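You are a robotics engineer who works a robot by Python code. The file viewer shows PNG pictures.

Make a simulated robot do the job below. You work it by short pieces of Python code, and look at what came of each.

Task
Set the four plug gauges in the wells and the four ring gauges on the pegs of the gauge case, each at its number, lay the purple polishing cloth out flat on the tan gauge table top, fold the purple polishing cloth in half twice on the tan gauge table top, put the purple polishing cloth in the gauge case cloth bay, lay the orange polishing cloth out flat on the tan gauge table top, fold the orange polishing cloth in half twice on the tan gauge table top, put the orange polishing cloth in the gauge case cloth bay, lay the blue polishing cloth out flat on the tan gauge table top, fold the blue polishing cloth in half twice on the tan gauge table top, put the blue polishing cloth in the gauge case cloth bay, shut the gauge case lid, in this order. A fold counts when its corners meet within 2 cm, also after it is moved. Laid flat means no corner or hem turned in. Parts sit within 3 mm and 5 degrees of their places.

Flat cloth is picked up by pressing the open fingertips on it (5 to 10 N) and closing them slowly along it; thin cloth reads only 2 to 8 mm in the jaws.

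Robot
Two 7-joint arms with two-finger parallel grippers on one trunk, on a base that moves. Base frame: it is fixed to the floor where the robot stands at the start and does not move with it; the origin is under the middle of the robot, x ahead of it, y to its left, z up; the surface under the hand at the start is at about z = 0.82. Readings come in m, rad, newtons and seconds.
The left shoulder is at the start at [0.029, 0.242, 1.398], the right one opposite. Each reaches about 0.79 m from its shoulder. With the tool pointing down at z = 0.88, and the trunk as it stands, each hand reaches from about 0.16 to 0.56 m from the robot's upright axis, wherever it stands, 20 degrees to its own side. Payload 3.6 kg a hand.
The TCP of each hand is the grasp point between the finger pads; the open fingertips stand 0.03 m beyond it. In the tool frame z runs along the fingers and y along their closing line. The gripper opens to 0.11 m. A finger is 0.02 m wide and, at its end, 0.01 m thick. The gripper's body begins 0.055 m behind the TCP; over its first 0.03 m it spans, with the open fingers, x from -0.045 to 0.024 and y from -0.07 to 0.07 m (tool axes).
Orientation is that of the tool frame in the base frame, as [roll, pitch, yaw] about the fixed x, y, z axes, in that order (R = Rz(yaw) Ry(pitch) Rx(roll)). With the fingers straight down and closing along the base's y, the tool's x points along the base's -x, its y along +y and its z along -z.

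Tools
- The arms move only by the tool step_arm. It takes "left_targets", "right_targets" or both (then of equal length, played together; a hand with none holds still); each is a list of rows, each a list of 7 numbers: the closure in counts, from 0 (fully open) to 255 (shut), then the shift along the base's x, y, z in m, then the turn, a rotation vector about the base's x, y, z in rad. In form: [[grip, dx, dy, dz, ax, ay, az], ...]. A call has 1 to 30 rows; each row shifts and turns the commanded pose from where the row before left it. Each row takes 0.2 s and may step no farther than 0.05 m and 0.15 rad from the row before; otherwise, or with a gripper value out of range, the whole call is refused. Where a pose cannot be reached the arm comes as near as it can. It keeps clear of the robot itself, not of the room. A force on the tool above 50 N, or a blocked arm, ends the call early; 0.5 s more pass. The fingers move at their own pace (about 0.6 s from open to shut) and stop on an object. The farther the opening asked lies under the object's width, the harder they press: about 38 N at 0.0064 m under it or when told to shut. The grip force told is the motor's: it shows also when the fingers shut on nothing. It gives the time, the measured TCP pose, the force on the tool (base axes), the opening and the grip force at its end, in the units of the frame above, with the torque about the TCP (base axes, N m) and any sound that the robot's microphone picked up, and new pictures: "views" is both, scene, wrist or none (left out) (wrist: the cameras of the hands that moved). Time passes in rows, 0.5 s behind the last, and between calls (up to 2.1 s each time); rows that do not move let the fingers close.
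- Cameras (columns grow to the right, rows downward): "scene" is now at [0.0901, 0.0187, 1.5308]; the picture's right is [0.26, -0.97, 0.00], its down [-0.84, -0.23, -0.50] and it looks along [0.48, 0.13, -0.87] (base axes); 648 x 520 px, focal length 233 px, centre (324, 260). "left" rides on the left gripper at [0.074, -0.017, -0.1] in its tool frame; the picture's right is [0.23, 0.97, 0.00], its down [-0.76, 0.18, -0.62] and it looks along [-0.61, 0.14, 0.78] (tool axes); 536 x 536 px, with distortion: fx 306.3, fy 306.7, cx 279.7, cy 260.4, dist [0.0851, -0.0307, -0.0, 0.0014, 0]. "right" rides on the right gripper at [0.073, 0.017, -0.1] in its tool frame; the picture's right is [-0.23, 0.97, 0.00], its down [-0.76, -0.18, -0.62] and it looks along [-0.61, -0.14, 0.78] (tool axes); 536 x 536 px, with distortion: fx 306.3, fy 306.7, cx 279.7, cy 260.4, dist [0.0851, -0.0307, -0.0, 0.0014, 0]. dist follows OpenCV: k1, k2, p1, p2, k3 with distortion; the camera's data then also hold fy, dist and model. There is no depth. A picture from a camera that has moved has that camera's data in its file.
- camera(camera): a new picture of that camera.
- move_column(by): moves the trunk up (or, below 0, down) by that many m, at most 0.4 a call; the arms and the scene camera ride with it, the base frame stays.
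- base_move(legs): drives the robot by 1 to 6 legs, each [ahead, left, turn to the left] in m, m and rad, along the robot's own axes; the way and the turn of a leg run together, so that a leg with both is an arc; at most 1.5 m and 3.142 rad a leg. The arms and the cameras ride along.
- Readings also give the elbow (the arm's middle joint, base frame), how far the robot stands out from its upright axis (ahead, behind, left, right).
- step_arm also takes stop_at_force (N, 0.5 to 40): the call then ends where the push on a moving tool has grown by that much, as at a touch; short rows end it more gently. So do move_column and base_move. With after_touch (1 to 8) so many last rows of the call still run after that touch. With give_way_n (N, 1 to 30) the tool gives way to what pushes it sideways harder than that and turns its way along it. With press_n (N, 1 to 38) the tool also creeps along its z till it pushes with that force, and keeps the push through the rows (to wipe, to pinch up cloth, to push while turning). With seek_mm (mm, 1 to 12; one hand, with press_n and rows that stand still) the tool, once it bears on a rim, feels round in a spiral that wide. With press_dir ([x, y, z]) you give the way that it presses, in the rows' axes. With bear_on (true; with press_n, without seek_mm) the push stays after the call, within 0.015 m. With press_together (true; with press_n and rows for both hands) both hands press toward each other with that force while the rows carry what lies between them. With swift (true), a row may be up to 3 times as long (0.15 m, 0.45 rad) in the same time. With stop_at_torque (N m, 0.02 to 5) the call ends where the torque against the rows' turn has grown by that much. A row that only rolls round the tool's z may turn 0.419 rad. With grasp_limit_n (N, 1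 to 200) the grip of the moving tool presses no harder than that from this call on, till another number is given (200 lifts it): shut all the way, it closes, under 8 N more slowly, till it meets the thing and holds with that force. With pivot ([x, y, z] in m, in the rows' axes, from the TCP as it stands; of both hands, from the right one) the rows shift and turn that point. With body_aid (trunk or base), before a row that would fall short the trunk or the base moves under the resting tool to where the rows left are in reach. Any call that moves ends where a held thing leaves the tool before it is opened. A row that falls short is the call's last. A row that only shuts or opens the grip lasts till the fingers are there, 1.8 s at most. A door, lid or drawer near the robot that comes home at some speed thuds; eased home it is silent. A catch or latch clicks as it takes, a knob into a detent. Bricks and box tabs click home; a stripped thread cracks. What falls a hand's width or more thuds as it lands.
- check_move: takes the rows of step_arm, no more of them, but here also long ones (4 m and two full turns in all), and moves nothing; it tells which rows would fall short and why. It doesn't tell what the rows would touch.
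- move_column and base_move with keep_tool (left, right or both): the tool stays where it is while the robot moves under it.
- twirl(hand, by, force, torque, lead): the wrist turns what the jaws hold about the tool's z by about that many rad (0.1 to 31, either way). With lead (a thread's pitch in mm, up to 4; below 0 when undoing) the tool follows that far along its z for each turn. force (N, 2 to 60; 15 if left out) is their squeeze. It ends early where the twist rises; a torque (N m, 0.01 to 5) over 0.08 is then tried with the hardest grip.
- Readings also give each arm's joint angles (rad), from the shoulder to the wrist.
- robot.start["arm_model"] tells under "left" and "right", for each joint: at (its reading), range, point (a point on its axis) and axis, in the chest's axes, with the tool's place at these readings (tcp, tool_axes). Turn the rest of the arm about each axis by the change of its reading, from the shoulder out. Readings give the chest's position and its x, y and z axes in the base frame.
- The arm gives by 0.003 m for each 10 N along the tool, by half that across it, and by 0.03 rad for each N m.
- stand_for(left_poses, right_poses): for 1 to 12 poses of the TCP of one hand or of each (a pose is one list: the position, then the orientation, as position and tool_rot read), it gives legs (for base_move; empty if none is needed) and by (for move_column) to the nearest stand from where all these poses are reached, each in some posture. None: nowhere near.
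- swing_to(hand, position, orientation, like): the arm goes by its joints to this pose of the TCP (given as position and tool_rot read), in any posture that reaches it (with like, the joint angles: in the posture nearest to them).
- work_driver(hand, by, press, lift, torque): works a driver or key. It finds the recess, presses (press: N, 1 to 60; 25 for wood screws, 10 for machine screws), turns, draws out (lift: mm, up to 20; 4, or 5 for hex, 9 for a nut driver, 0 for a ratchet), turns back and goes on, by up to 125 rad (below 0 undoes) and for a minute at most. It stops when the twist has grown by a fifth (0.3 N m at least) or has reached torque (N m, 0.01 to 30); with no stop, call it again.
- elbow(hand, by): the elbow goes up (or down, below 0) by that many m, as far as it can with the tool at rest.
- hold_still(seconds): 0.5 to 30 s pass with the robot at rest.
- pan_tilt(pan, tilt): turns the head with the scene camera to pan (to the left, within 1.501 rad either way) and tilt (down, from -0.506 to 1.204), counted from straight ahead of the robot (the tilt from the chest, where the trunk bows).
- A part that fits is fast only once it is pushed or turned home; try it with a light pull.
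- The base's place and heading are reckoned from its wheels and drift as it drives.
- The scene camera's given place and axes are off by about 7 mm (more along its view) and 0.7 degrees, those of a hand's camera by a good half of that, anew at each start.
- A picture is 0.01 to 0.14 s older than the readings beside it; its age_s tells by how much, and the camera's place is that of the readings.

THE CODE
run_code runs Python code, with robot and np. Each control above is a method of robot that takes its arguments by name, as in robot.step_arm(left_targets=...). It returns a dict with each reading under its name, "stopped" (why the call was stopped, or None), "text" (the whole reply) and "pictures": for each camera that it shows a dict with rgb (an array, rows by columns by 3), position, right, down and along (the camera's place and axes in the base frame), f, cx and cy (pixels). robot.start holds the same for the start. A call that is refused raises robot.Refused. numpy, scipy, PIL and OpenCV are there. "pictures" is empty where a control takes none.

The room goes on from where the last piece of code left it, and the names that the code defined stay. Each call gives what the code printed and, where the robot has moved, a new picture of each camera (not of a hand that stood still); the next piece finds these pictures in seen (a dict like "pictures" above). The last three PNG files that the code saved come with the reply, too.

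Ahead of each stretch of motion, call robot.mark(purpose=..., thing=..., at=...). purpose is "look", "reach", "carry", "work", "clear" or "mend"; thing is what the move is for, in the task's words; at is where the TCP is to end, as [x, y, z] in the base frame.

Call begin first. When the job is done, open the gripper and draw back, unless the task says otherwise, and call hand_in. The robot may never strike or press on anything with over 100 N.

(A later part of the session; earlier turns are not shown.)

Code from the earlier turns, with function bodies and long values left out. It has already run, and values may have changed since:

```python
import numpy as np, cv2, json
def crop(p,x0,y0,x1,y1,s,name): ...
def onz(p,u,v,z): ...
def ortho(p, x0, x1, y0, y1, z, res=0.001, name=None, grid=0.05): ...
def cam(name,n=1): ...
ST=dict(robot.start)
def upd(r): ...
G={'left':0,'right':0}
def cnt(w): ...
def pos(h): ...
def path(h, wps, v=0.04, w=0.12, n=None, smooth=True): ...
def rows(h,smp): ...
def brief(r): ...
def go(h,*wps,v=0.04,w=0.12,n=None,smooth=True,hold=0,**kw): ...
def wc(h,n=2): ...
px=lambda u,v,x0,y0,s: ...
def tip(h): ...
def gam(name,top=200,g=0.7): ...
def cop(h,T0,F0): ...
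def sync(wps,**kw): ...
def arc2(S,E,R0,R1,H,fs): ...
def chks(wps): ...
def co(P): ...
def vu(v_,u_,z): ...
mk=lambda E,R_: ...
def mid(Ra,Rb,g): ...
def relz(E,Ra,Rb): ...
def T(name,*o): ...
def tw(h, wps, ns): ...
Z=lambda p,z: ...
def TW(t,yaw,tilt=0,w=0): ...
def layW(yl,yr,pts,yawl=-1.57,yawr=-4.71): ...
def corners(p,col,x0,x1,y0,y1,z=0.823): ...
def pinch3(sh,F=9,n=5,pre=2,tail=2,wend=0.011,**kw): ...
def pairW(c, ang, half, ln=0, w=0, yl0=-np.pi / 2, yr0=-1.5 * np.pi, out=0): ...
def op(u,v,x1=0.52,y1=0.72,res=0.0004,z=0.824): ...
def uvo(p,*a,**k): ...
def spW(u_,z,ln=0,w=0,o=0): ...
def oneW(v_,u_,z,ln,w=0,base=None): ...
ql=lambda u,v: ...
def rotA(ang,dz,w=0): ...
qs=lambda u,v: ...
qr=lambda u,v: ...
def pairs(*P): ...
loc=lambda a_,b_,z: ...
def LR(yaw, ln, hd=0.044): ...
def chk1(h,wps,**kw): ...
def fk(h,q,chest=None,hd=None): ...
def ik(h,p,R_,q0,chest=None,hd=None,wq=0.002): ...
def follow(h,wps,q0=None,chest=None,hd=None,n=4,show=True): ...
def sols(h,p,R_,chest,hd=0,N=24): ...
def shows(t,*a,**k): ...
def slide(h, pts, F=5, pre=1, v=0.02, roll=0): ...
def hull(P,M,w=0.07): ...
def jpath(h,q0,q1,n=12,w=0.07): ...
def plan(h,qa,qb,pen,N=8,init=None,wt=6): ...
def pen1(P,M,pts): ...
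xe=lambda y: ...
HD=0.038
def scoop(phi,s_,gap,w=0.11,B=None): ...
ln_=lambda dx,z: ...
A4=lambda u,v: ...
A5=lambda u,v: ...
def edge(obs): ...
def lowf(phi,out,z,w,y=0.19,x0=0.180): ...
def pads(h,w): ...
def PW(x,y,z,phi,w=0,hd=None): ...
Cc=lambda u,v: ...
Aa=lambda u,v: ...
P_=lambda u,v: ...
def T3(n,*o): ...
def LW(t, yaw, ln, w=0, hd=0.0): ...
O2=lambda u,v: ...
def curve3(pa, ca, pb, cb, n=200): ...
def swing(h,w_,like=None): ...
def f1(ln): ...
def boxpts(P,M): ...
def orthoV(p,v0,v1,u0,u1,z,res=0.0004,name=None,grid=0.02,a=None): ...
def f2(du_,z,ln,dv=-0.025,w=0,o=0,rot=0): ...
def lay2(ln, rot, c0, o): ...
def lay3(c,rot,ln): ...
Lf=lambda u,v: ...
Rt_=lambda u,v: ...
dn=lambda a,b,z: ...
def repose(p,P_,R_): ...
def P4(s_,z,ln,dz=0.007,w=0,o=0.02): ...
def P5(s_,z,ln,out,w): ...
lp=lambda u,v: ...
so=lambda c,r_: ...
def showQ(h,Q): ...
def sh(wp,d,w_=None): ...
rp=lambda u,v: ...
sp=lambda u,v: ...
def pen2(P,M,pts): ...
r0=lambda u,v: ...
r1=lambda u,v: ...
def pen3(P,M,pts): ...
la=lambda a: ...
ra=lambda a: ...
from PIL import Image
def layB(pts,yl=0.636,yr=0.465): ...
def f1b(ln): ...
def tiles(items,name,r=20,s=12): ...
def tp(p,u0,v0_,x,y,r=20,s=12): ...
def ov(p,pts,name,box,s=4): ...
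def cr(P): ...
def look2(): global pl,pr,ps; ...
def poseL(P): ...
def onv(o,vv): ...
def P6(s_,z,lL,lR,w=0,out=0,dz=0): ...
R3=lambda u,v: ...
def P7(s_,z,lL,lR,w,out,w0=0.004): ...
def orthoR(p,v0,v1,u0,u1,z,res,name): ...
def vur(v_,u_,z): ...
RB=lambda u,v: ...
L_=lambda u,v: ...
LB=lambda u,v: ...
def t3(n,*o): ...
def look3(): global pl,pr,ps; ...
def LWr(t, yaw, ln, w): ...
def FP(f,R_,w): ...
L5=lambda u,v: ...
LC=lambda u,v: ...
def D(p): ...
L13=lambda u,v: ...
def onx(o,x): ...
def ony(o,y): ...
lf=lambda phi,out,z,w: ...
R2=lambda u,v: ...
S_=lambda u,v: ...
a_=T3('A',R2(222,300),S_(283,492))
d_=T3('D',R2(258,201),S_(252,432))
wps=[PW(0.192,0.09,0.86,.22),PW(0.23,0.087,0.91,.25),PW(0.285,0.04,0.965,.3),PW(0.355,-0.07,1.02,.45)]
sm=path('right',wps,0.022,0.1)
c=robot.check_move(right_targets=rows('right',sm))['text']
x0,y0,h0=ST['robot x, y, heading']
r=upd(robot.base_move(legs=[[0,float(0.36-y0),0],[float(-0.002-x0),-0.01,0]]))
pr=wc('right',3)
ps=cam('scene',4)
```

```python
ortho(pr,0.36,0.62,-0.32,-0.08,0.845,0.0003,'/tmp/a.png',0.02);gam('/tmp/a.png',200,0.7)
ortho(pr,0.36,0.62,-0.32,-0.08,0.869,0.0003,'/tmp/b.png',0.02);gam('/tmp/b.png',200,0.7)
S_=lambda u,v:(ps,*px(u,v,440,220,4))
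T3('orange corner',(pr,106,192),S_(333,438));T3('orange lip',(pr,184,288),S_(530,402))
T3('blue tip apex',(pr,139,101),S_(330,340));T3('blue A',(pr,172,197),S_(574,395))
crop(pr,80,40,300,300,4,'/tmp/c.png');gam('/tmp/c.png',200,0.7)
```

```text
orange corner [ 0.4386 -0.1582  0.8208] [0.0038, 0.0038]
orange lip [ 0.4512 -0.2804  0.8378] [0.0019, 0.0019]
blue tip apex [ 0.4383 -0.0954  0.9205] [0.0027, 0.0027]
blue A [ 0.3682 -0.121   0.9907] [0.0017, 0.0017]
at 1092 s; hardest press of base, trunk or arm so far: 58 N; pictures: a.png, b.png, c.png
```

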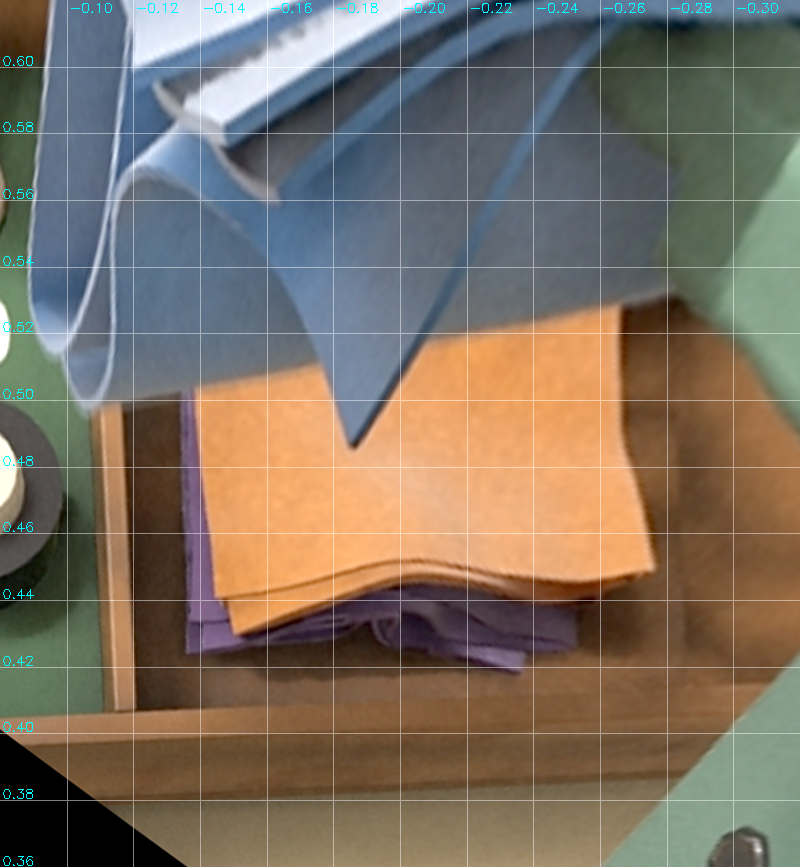

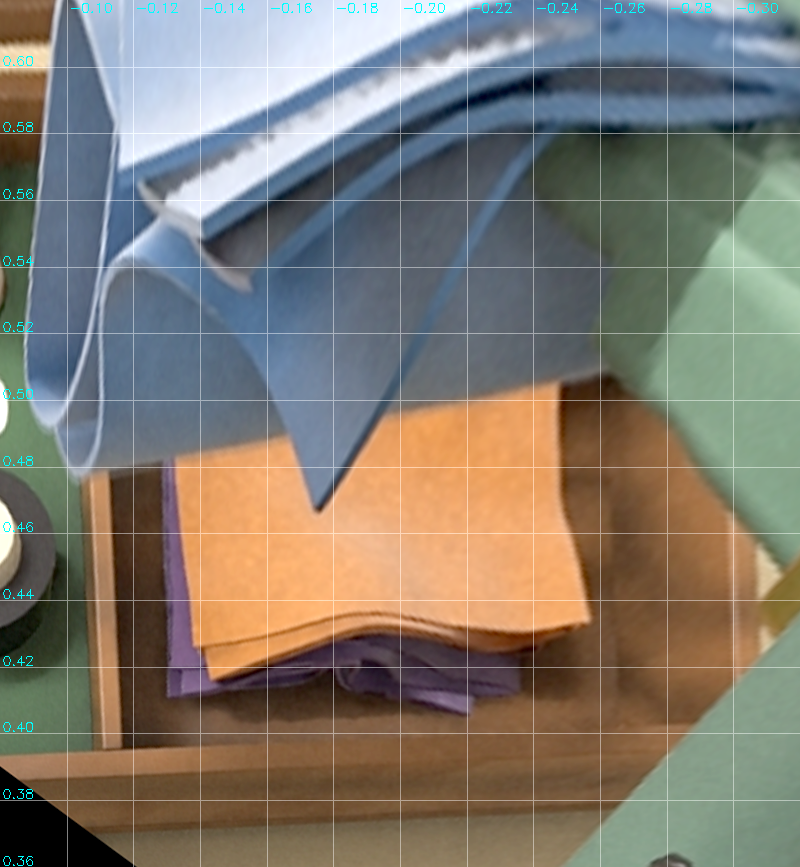

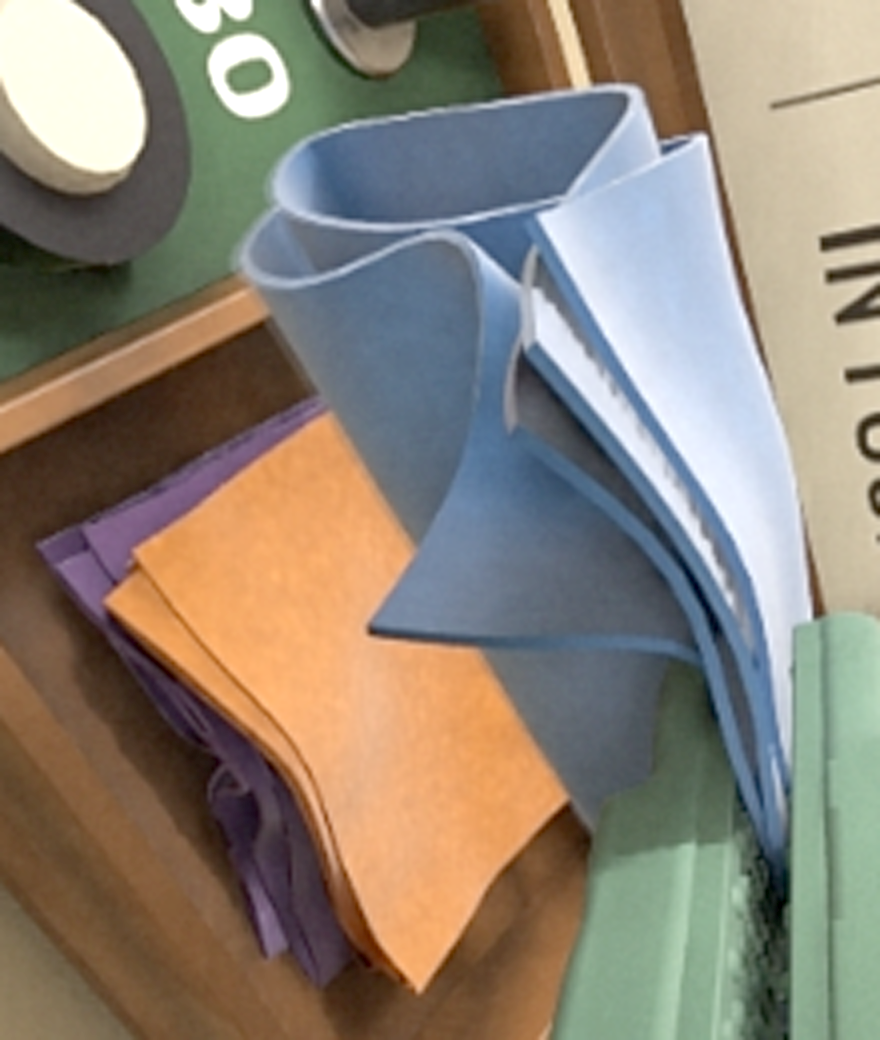

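```python
wps=[PW(0.47,-0.178,1.015,.6),PW(0.542,-0.19,0.985,.72),PW(0.55,-0.19,0.966,.72),PW(0.548,-0.19,0.949,.72),PW(0.538,-0.19,0.938,.72),PW(0.519,-0.192,0.924,.72)]
S={'right':tw('right',wps,(4,5,2,2,2,2))};c=chks(S);print(c)
def look5():
    global pr,ps
    pr=wc('right',3);ps=cam('scene',3)
    crop(ps,470,250,620,360,6,'/tmp/b.png');gam('/tmp/b.png',200,0.7)
    crop(pr,110,20,370,320,3,'/tmp/a.png');gam('/tmp/a.png',200,0.7)
if 'every' in c:
    robot.mark(purpose='carry',thing='blue polishing cloth',at=[float(x) for x in PW(0.481,-0.211,0.868,.58)[0]])
    r=sync(S);print(tip('right'));look5()
```

```text
every row is in reach
t 1096.1
 left p [0.3673, 0.4978, 0.9126] rot [3.141, 0.004, 1.707] F [-0.7, 0.4, -0.1] w 0.0801 gf 0.1 elbow [0.29 0.78 1.1 ] q [ 1.2  0.7 -1.4  2.2  1.8 -2.   0.6]
 right p [0.4966, -0.1933, 0.9434] rot [2.288, 0.0, 1.611] F [0.0, -0.6, -0.3] w 0.0042 gf 37.8 elbow [ 0.14 -0.19  1.27] q [-0.6  1.9 -0.1  1.7 -0.7 -0.1 -2.1]
 >> right joints allow a turn about the tool's z of: [6.283, -2.094]
[ 0.5192 -0.1924  0.9237]
at 1096 s; hardest press of base, trunk or arm so far: 58 N; pictures: scene, right, b.png, a.png
```

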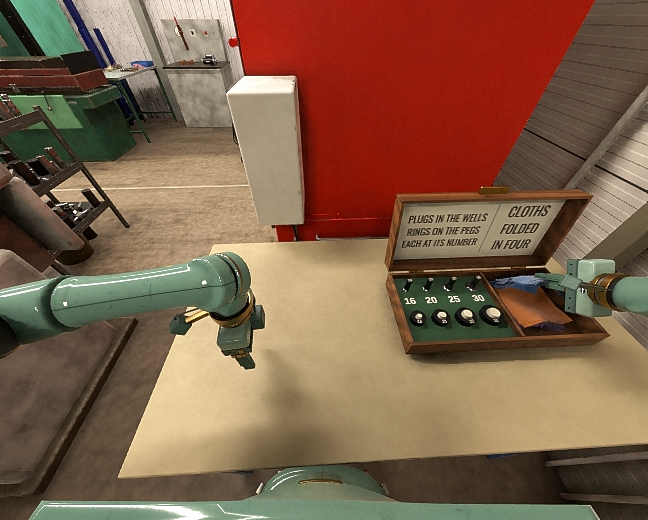

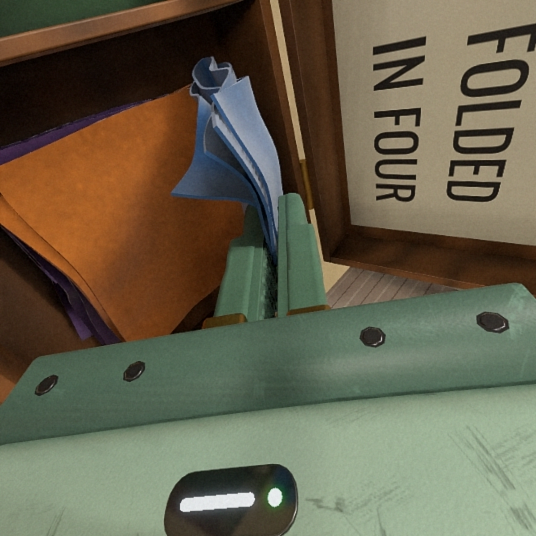

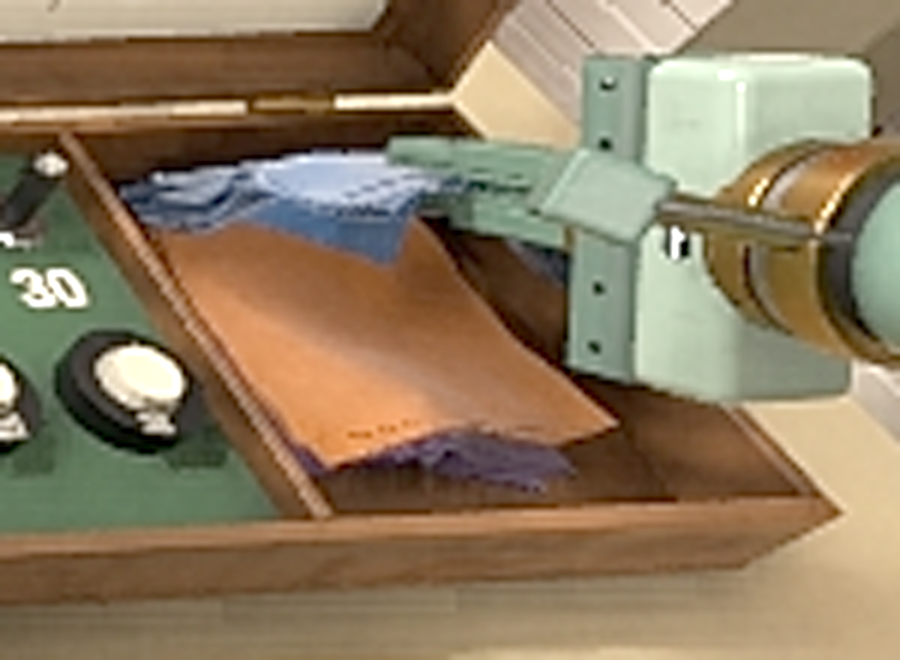

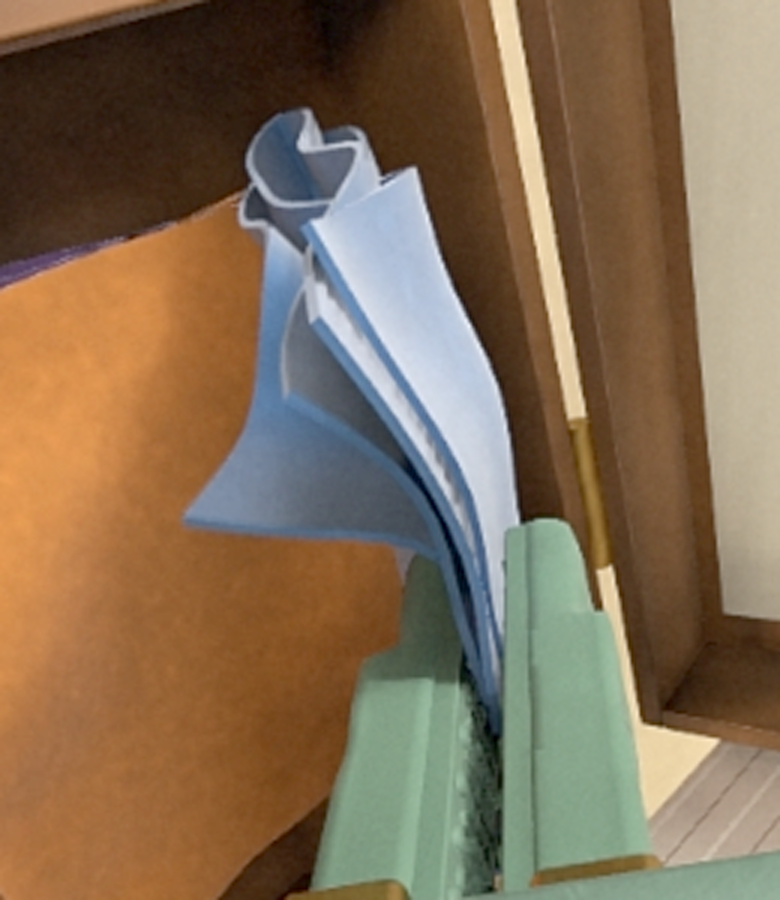

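```python
wps=[PW(0.501,-0.19,0.907,.68),PW(0.489,-0.188,0.889,.63)]
S={'right':tw('right',wps,(3,3))};c=chks(S);print(c)
if 'every' in c:
    r=sync(S);print(tip('right'));prD=pr;look5()
```

```text
every row is in reach
t 1098.0
 left p [0.3674, 0.498, 0.9125] rot [3.141, 0.004, 1.707] F [-0.3, 0.1, -0.1] w 0.0801 gf 0.0 elbow [0.29 0.78 1.1 ] q [ 1.2  0.7 -1.4  2.2  1.8 -2.   0.6]
 right p [0.4648, -0.1887, 0.9073] rot [2.203, 0.005, 1.609] F [-0.2, -0.6, -0.1] w 0.0042 gf 37.6 elbow [ 0.1  -0.21  1.22] q [-0.5  1.7 -0.1  1.7 -0.8 -0.2 -2.2]
 >> right joints allow a turn about the tool's z of: [5.934, -2.094]
[ 0.489  -0.1879  0.8896]
at 1098 s; hardest press of base, trunk or arm so far: 58 N; pictures: scene, right, b.png, a.png
```

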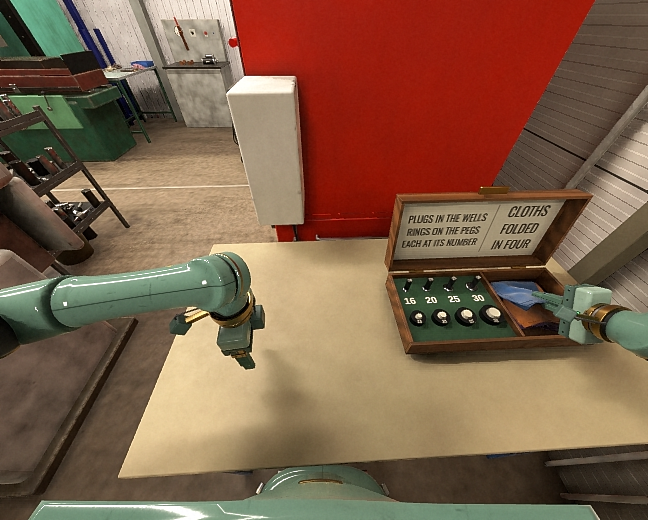

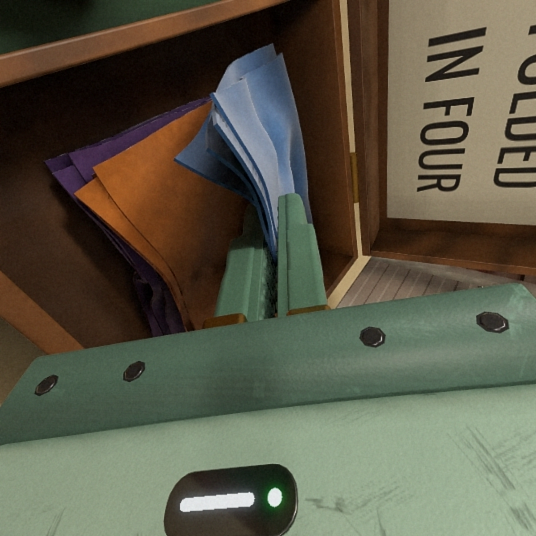

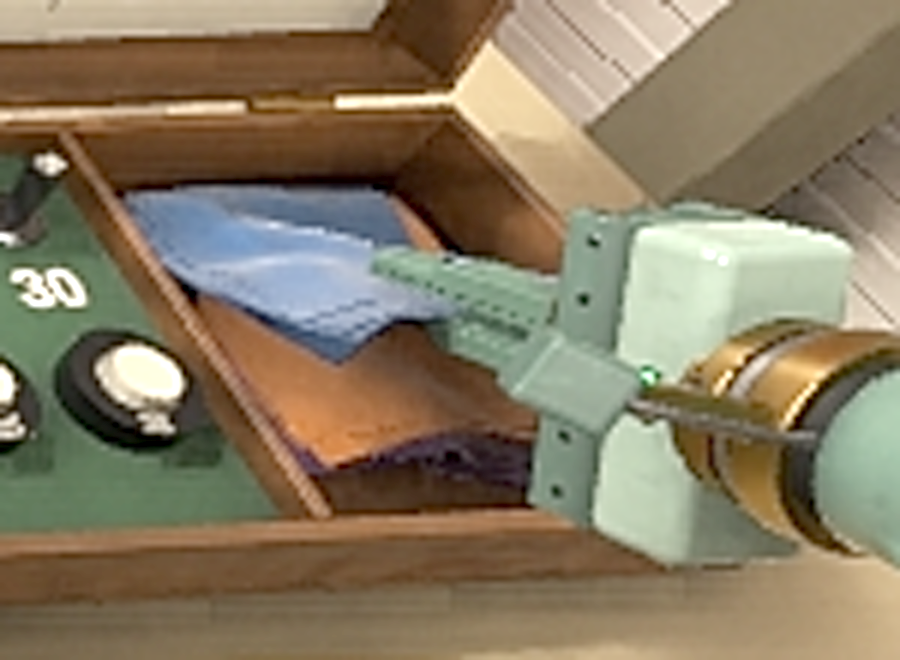

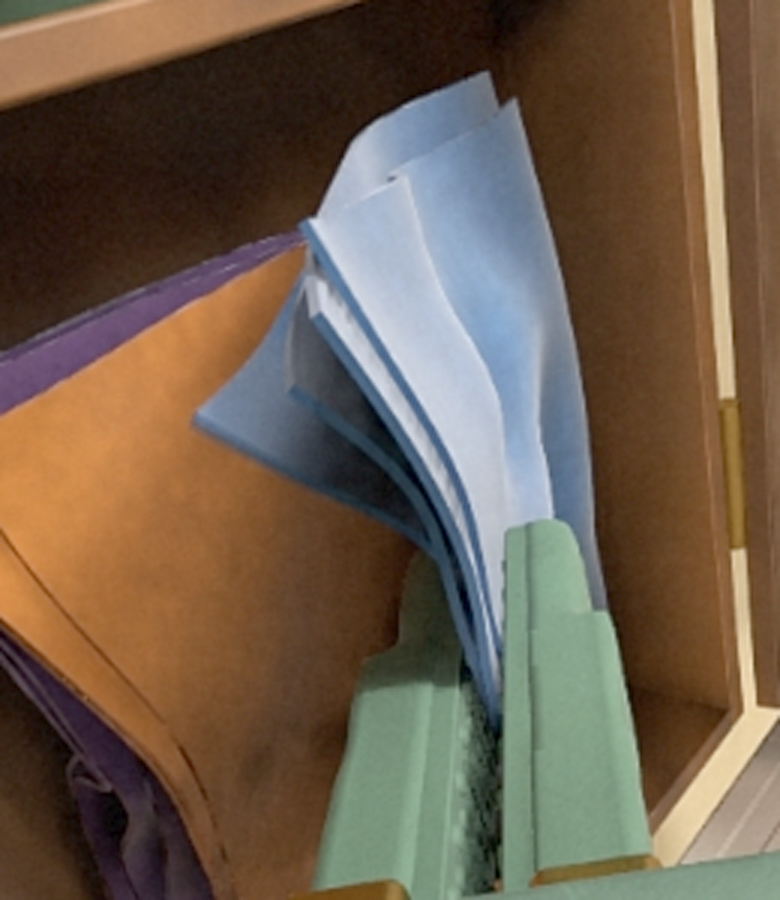

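```python
print(G)
print(pos('right'),tip('right'))
```

```text
{'left': 69.54545454545455, 'right': 255.0}
[ 0.4648 -0.1887  0.9073] [ 0.489  -0.1879  0.8896]
at 1098 s; hardest press of base, trunk or arm so far: 58 N; pictures: none, as the robot has not moved
```

```python
look5()
Image.fromarray(pr['rgb']).resize((1072,1072),Image.BICUBIC).save('/tmp/c.png')
print(HD)
```

```text
0.038
at 1098 s; hardest press of base, trunk or arm so far: 58 N; pictures: b.png, a.png, c.png
```

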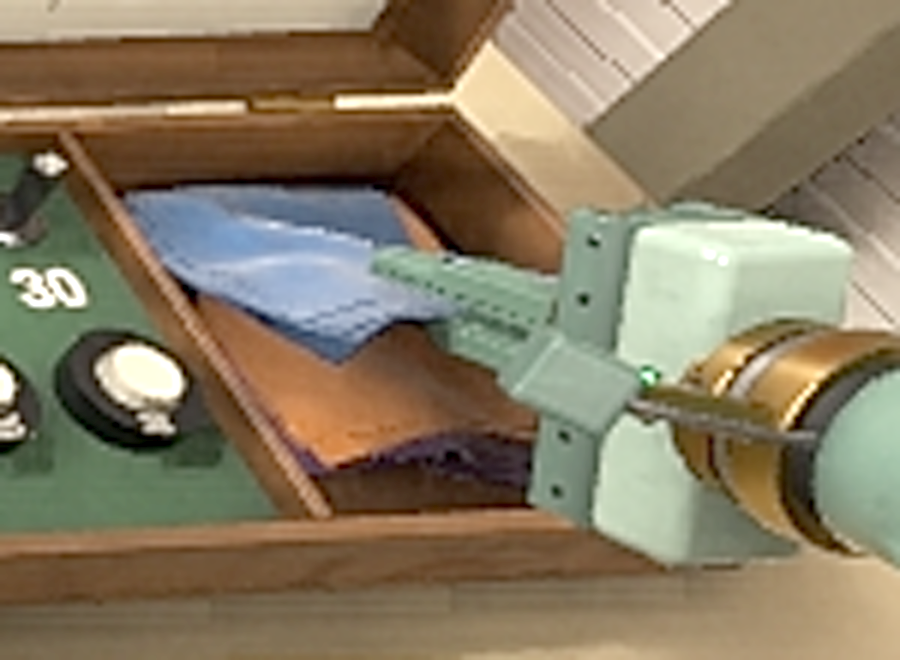

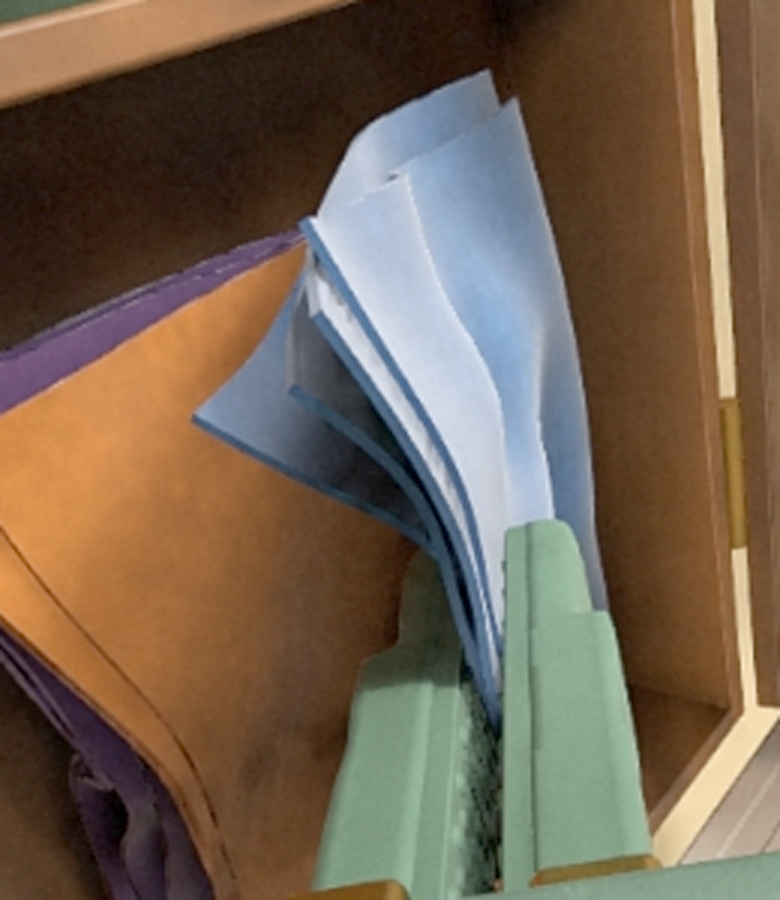

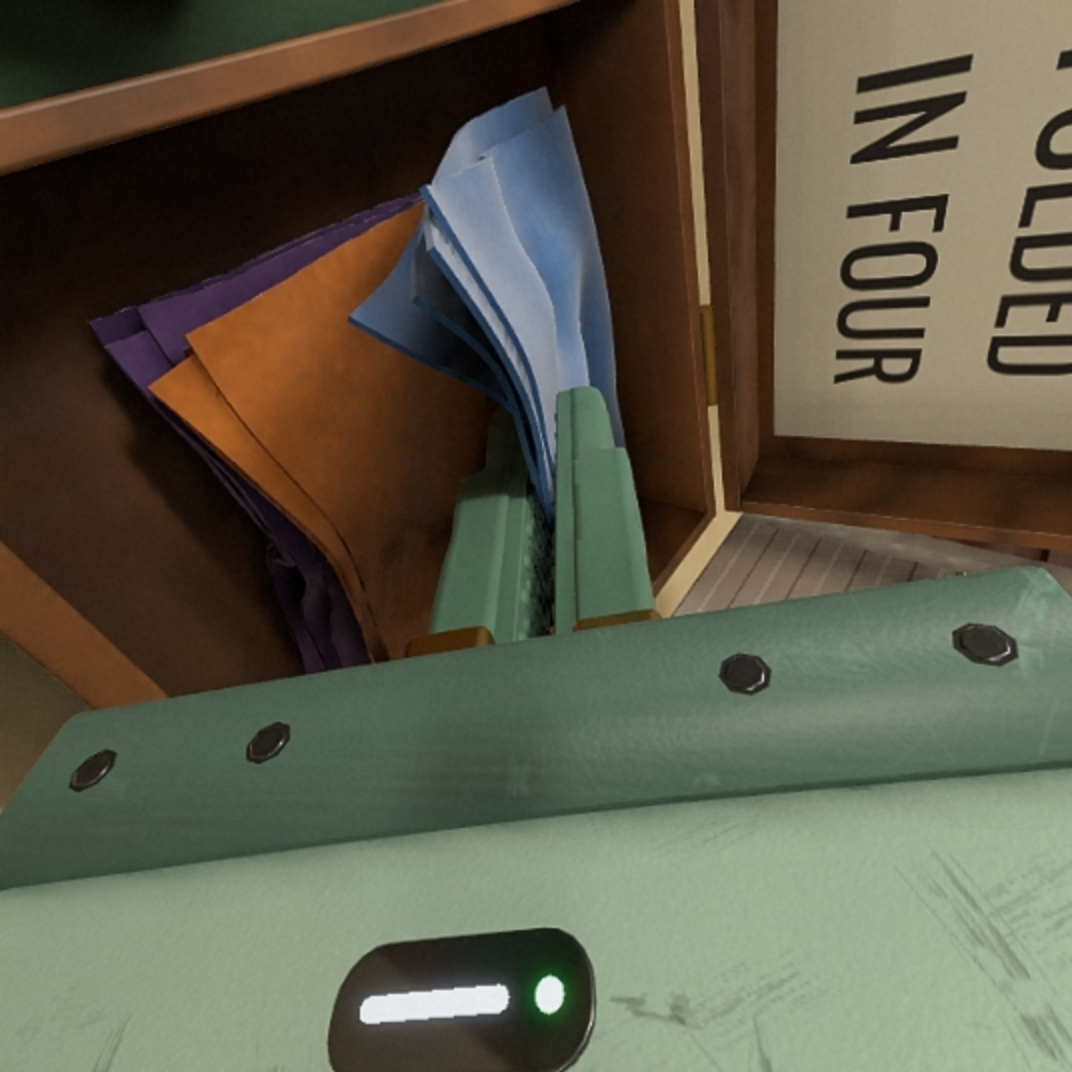

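```python
Cc=T3('C',(pr,*px(193,417,110,20,3)),(ps,*px(338,362,470,250,6)))
Dd=T3('D?',(pr,*px(303,218,110,20,3)),(ps,*px(275,275,470,250,6)))
O1=T3('orange top corner',(pr,93.5,166.5),(ps,*px(325,465,470,250,6)))
O2=T3('orange lower corner',(pr,74.5,193),(ps,*px(328,472,470,250,6)))
F1=T3('fold end',(pr,*px(488,70,110,20,3)),(ps,*px(125,195,470,250,6)))
for z in (0.845,0.85,0.855,0.86,0.865,0.87): print(z,onz(pr,*px(193,417,110,20,3),z).round(4),onz(pr,*px(290,390,110,20,3),z+.01).round(4),onz(pr,*px(303,218,110,20,3),z+.03).round(4))
print(pr['position'],ps['position'])
```

```text
C [ 0.4598 -0.1492  0.8691] [0.0, 0.0]
D? [ 0.4879 -0.1333  0.879 ] [0.0066, 0.0066]
orange top corner [ 0.4385 -0.1491  0.8346] [0.0055, 0.0055]
orange lower corner [ 0.4346 -0.1569  0.8251] [0.0002, 0.0002]
fold end [ 0.5637 -0.1258  0.8464] [0.0011, 0.0011]
0.845 [ 0.4746 -0.1562  0.845 ] [ 0.4868 -0.1561  0.855 ] [ 0.4826 -0.1323  0.875 ]
0.85 [ 0.4715 -0.1547  0.85  ] [ 0.483  -0.1546  0.86  ] [ 0.4783 -0.1316  0.88  ]
0.855 [ 0.4685 -0.1533  0.855 ] [ 0.4792 -0.153   0.865 ] [ 0.474  -0.1309  0.885 ]
0.86 [ 0.4654 -0.1518  0.86  ] [ 0.4754 -0.1514  0.87  ] [ 0.4697 -0.1302  0.89  ]
0.865 [ 0.4623 -0.1504  0.865 ] [ 0.4716 -0.1499  0.875 ] [ 0.4653 -0.1294  0.895 ]
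0.87 [ 0.4593 -0.149   0.87  ] [ 0.4678 -0.1483  0.88  ] [ 0.461  -0.1287  0.9   ]
[ 0.3917 -0.1173  0.98  ] [0.1534 0.3459 1.3633]
at 1098 s; hardest press of base, trunk or arm so far: 58 N; pictures: none, as the robot has not moved
```

```python
robot.mark(purpose='carry',thing='blue polishing cloth',at=list(map(float,PW(0.478,-0.194,0.869,0.57)[0])))
r=go('right',PW(0.478,-0.194,0.869,0.57),v=0.008,w=0.05,stop_at_force=4)
print(tip('right'))
look5()
```

```text
t 1099.9
 left p [0.3672, 0.4978, 0.9126] rot [3.141, 0.004, 1.707] F [-0.4, 0.0, -0.4] w 0.0801 gf 0.0 elbow [0.29 0.78 1.1 ] q [ 1.2  0.7 -1.4  2.2  1.8 -2.   0.6]
 right p [0.4524, -0.1947, 0.8845] rot [2.145, -0.002, 1.611] F [0.4, -0.5, 0.2] w 0.0042 gf 38.2 elbow [ 0.07 -0.21  1.17] q [-0.5  1.5 -0.1  1.7 -0.9 -0.1 -2.3]
 >> right joints allow a turn about the tool's z of: [6.283, -0.873]
[ 0.4776 -0.1937  0.8682]
at 1100 s; hardest press of base, trunk or arm so far: 58 N; pictures: scene, right, b.png, a.png
```

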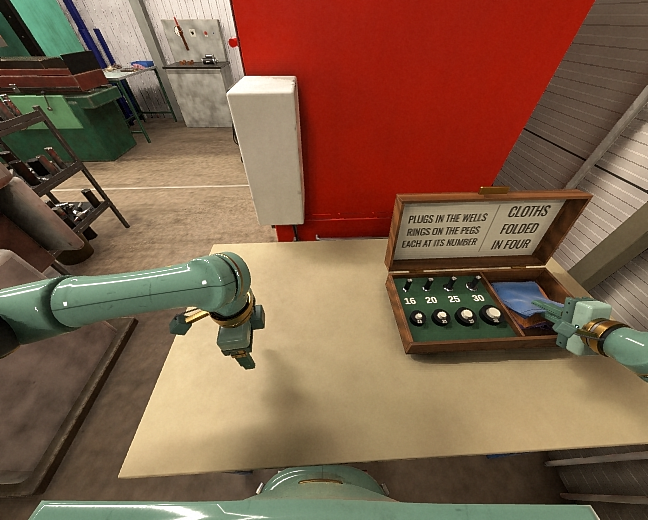

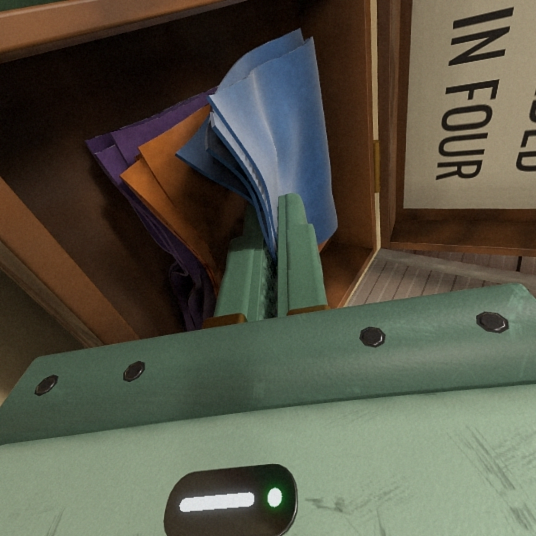

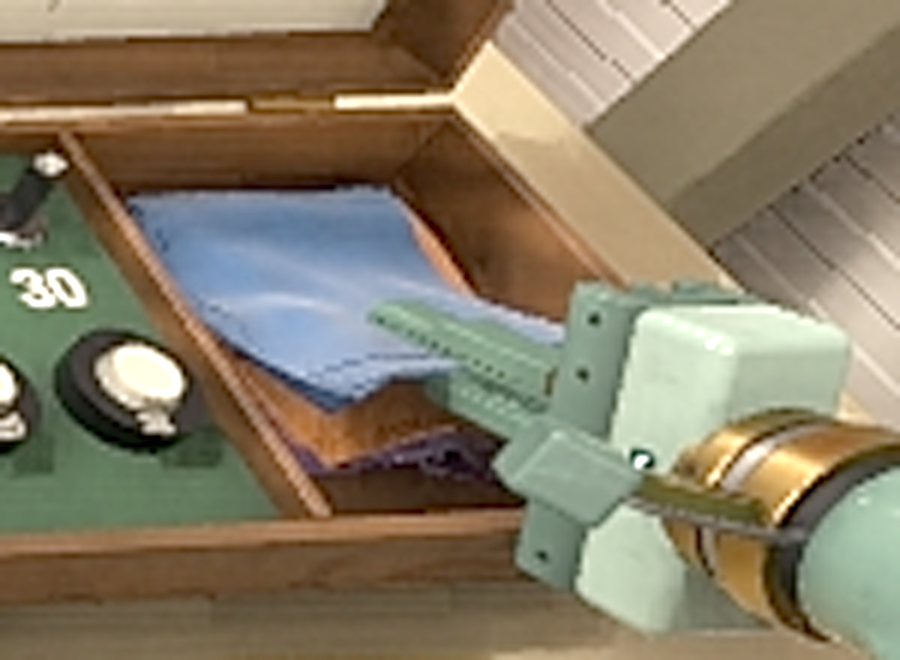

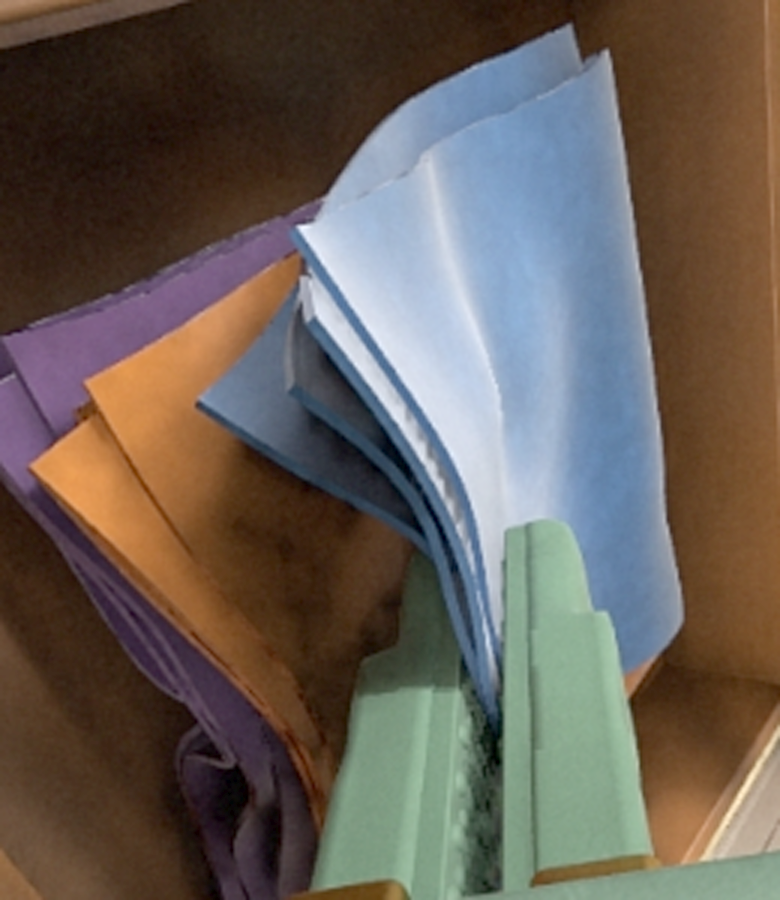

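```python
Cc=T3('C',(pr,*px(197,403,110,20,3)),(ps,*px(330,412,470,250,6)))
robot.mark(purpose='carry',thing='blue polishing cloth',at=list(map(float,PW(0.477,-0.210,0.862,0.54)[0])))
r=go('right',PW(0.477,-0.199,0.863,0.55),PW(0.477,-0.210,0.862,0.54),v=0.005,w=0.05,stop_at_force=4)
print(tip('right'))
look5()
```

```text
C [ 0.4497 -0.1529  0.8481] [0.0005, 0.0005]
t 1101.4
 left p [0.3672, 0.4978, 0.9126] rot [3.141, 0.004, 1.707] F [-0.3, 0.2, -0.6] w 0.0801 gf 0.1 elbow [0.29 0.78 1.1 ] q [ 1.2  0.7 -1.4  2.2  1.8 -2.   0.6]
 right p [0.4517, -0.2105, 0.8778] rot [2.107, -0.003, 1.602] F [-0.1, -0.1, -0.1] w 0.0042 gf 37.7 elbow [ 0.04 -0.2   1.13] q [-0.4  1.3  0.   1.6 -1.  -0.  -2.4]
 >> right joints allow a turn about the tool's z of: [6.283, -2.443]
[ 0.4775 -0.2096  0.8625]
at 1101 s; hardest press of base, trunk or arm so far: 58 N; pictures: scene, right, b.png, a.png
```

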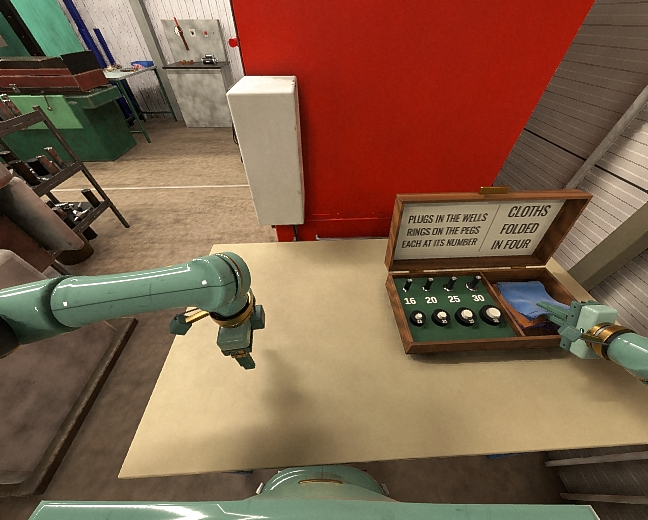

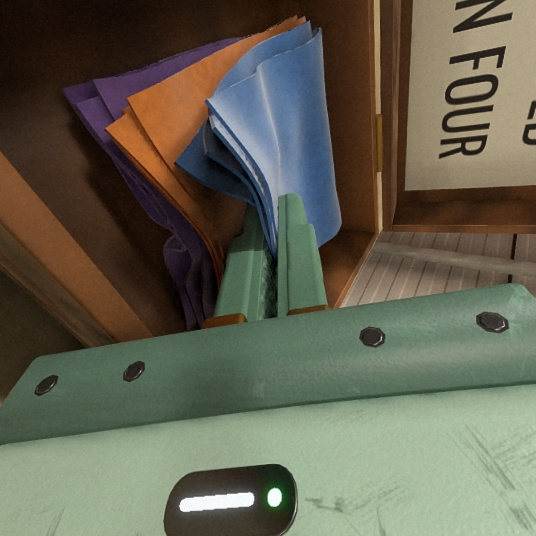

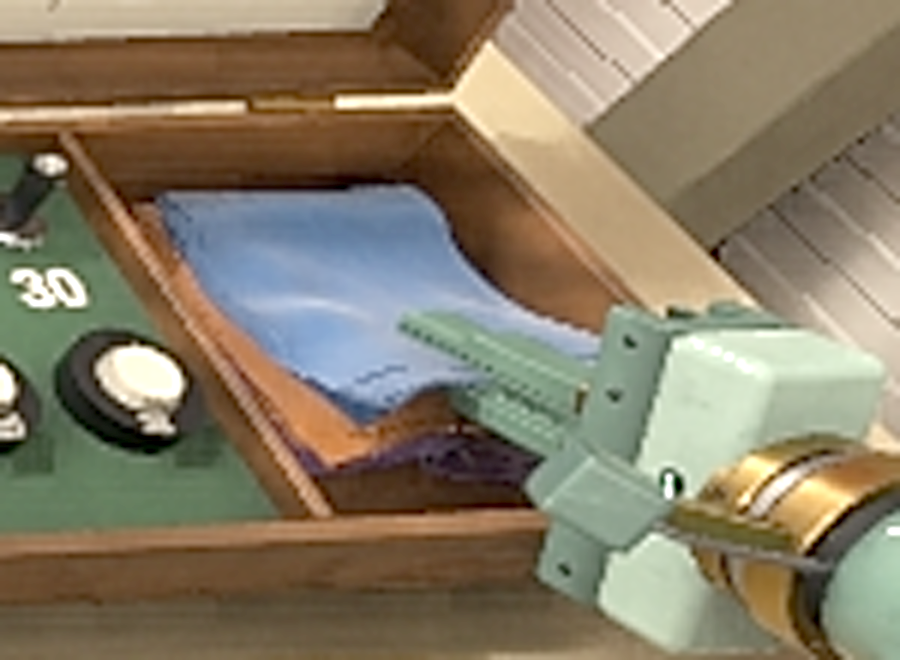

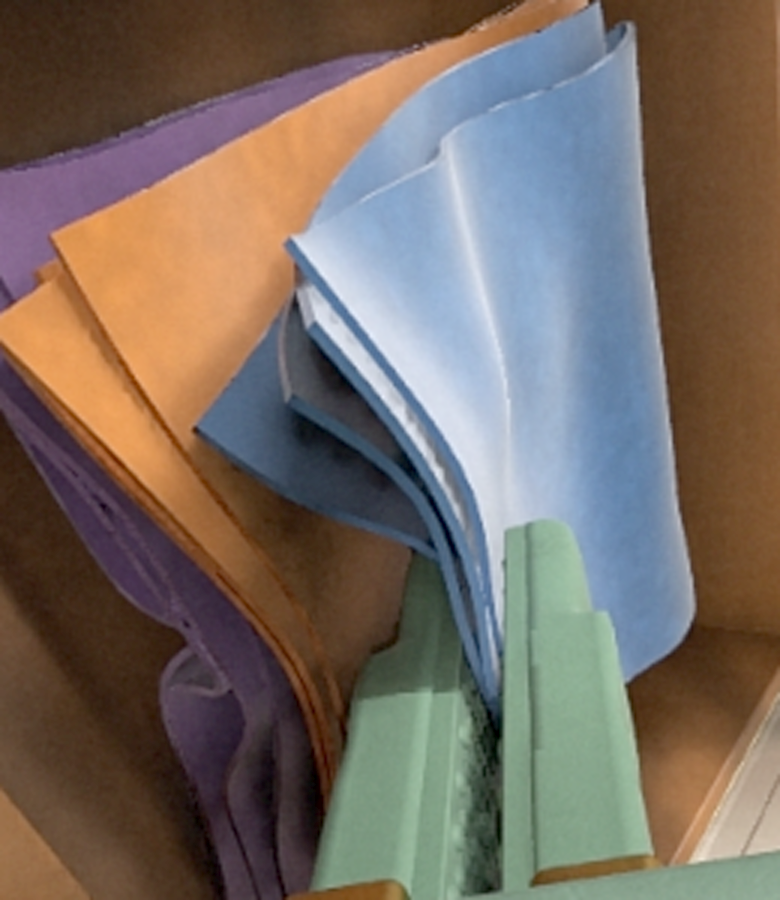

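```python
Cc=T3('C',(pr,*px(193,430,110,20,3)),(ps,*px(362,428,470,250,6)))
robot.mark(purpose='clear',thing='blue polishing cloth',at=list(map(float,PW(0.464,-0.184,0.870,0.60)[0])))
G['right']=cnt(0.0042)
r=go('right',PW(0.4765,-0.210,0.8665,0.565,0.016),n=3,hold=2,stop_at_force=4,quiet=True)
print(tip('right'),r['right_width'],r['stopped'])
pr0=wc('right',2);crop(pr0,110,20,370,320,3,'/tmp/c.png');gam('/tmp/c.png',200,0.7)
if not r['stopped']:
    r=go('right',PW(0.464,-0.184,0.870,0.60,0.016),v=0.005,w=0.05,stop_at_force=4)
print(tip('right'))
look5()
```

```text
C [ 0.4485 -0.1714  0.8392] [0.0017, 0.0017]
[ 0.4766 -0.2103  0.8665] 0.0156 None
t 1104.5
 left p [0.3673, 0.4978, 0.9126] rot [3.141, 0.004, 1.707] F [-0.1, 0.4, -0.2] w 0.0801 gf 0.0 elbow [0.29 0.78 1.1 ] q [ 1.2  0.7 -1.4  2.2  1.8 -2.   0.6]
 right p [0.439, -0.1859, 0.8866] rot [2.173, 0.004, 1.611] F [0.0, -0.4, -0.1] w 0.0156 gf 0.0 elbow [ 0.06 -0.21  1.18] q [-1.   1.5  0.4  1.8 -0.7 -0.2 -2.5]
 >> right joints allow a turn about the tool's z of: [6.283, -0.698]
[ 0.4637 -0.185   0.8696]
at 1105 s; hardest press of base, trunk or arm so far: 58 N; pictures: scene, right, c.png, b.png, a.png
```

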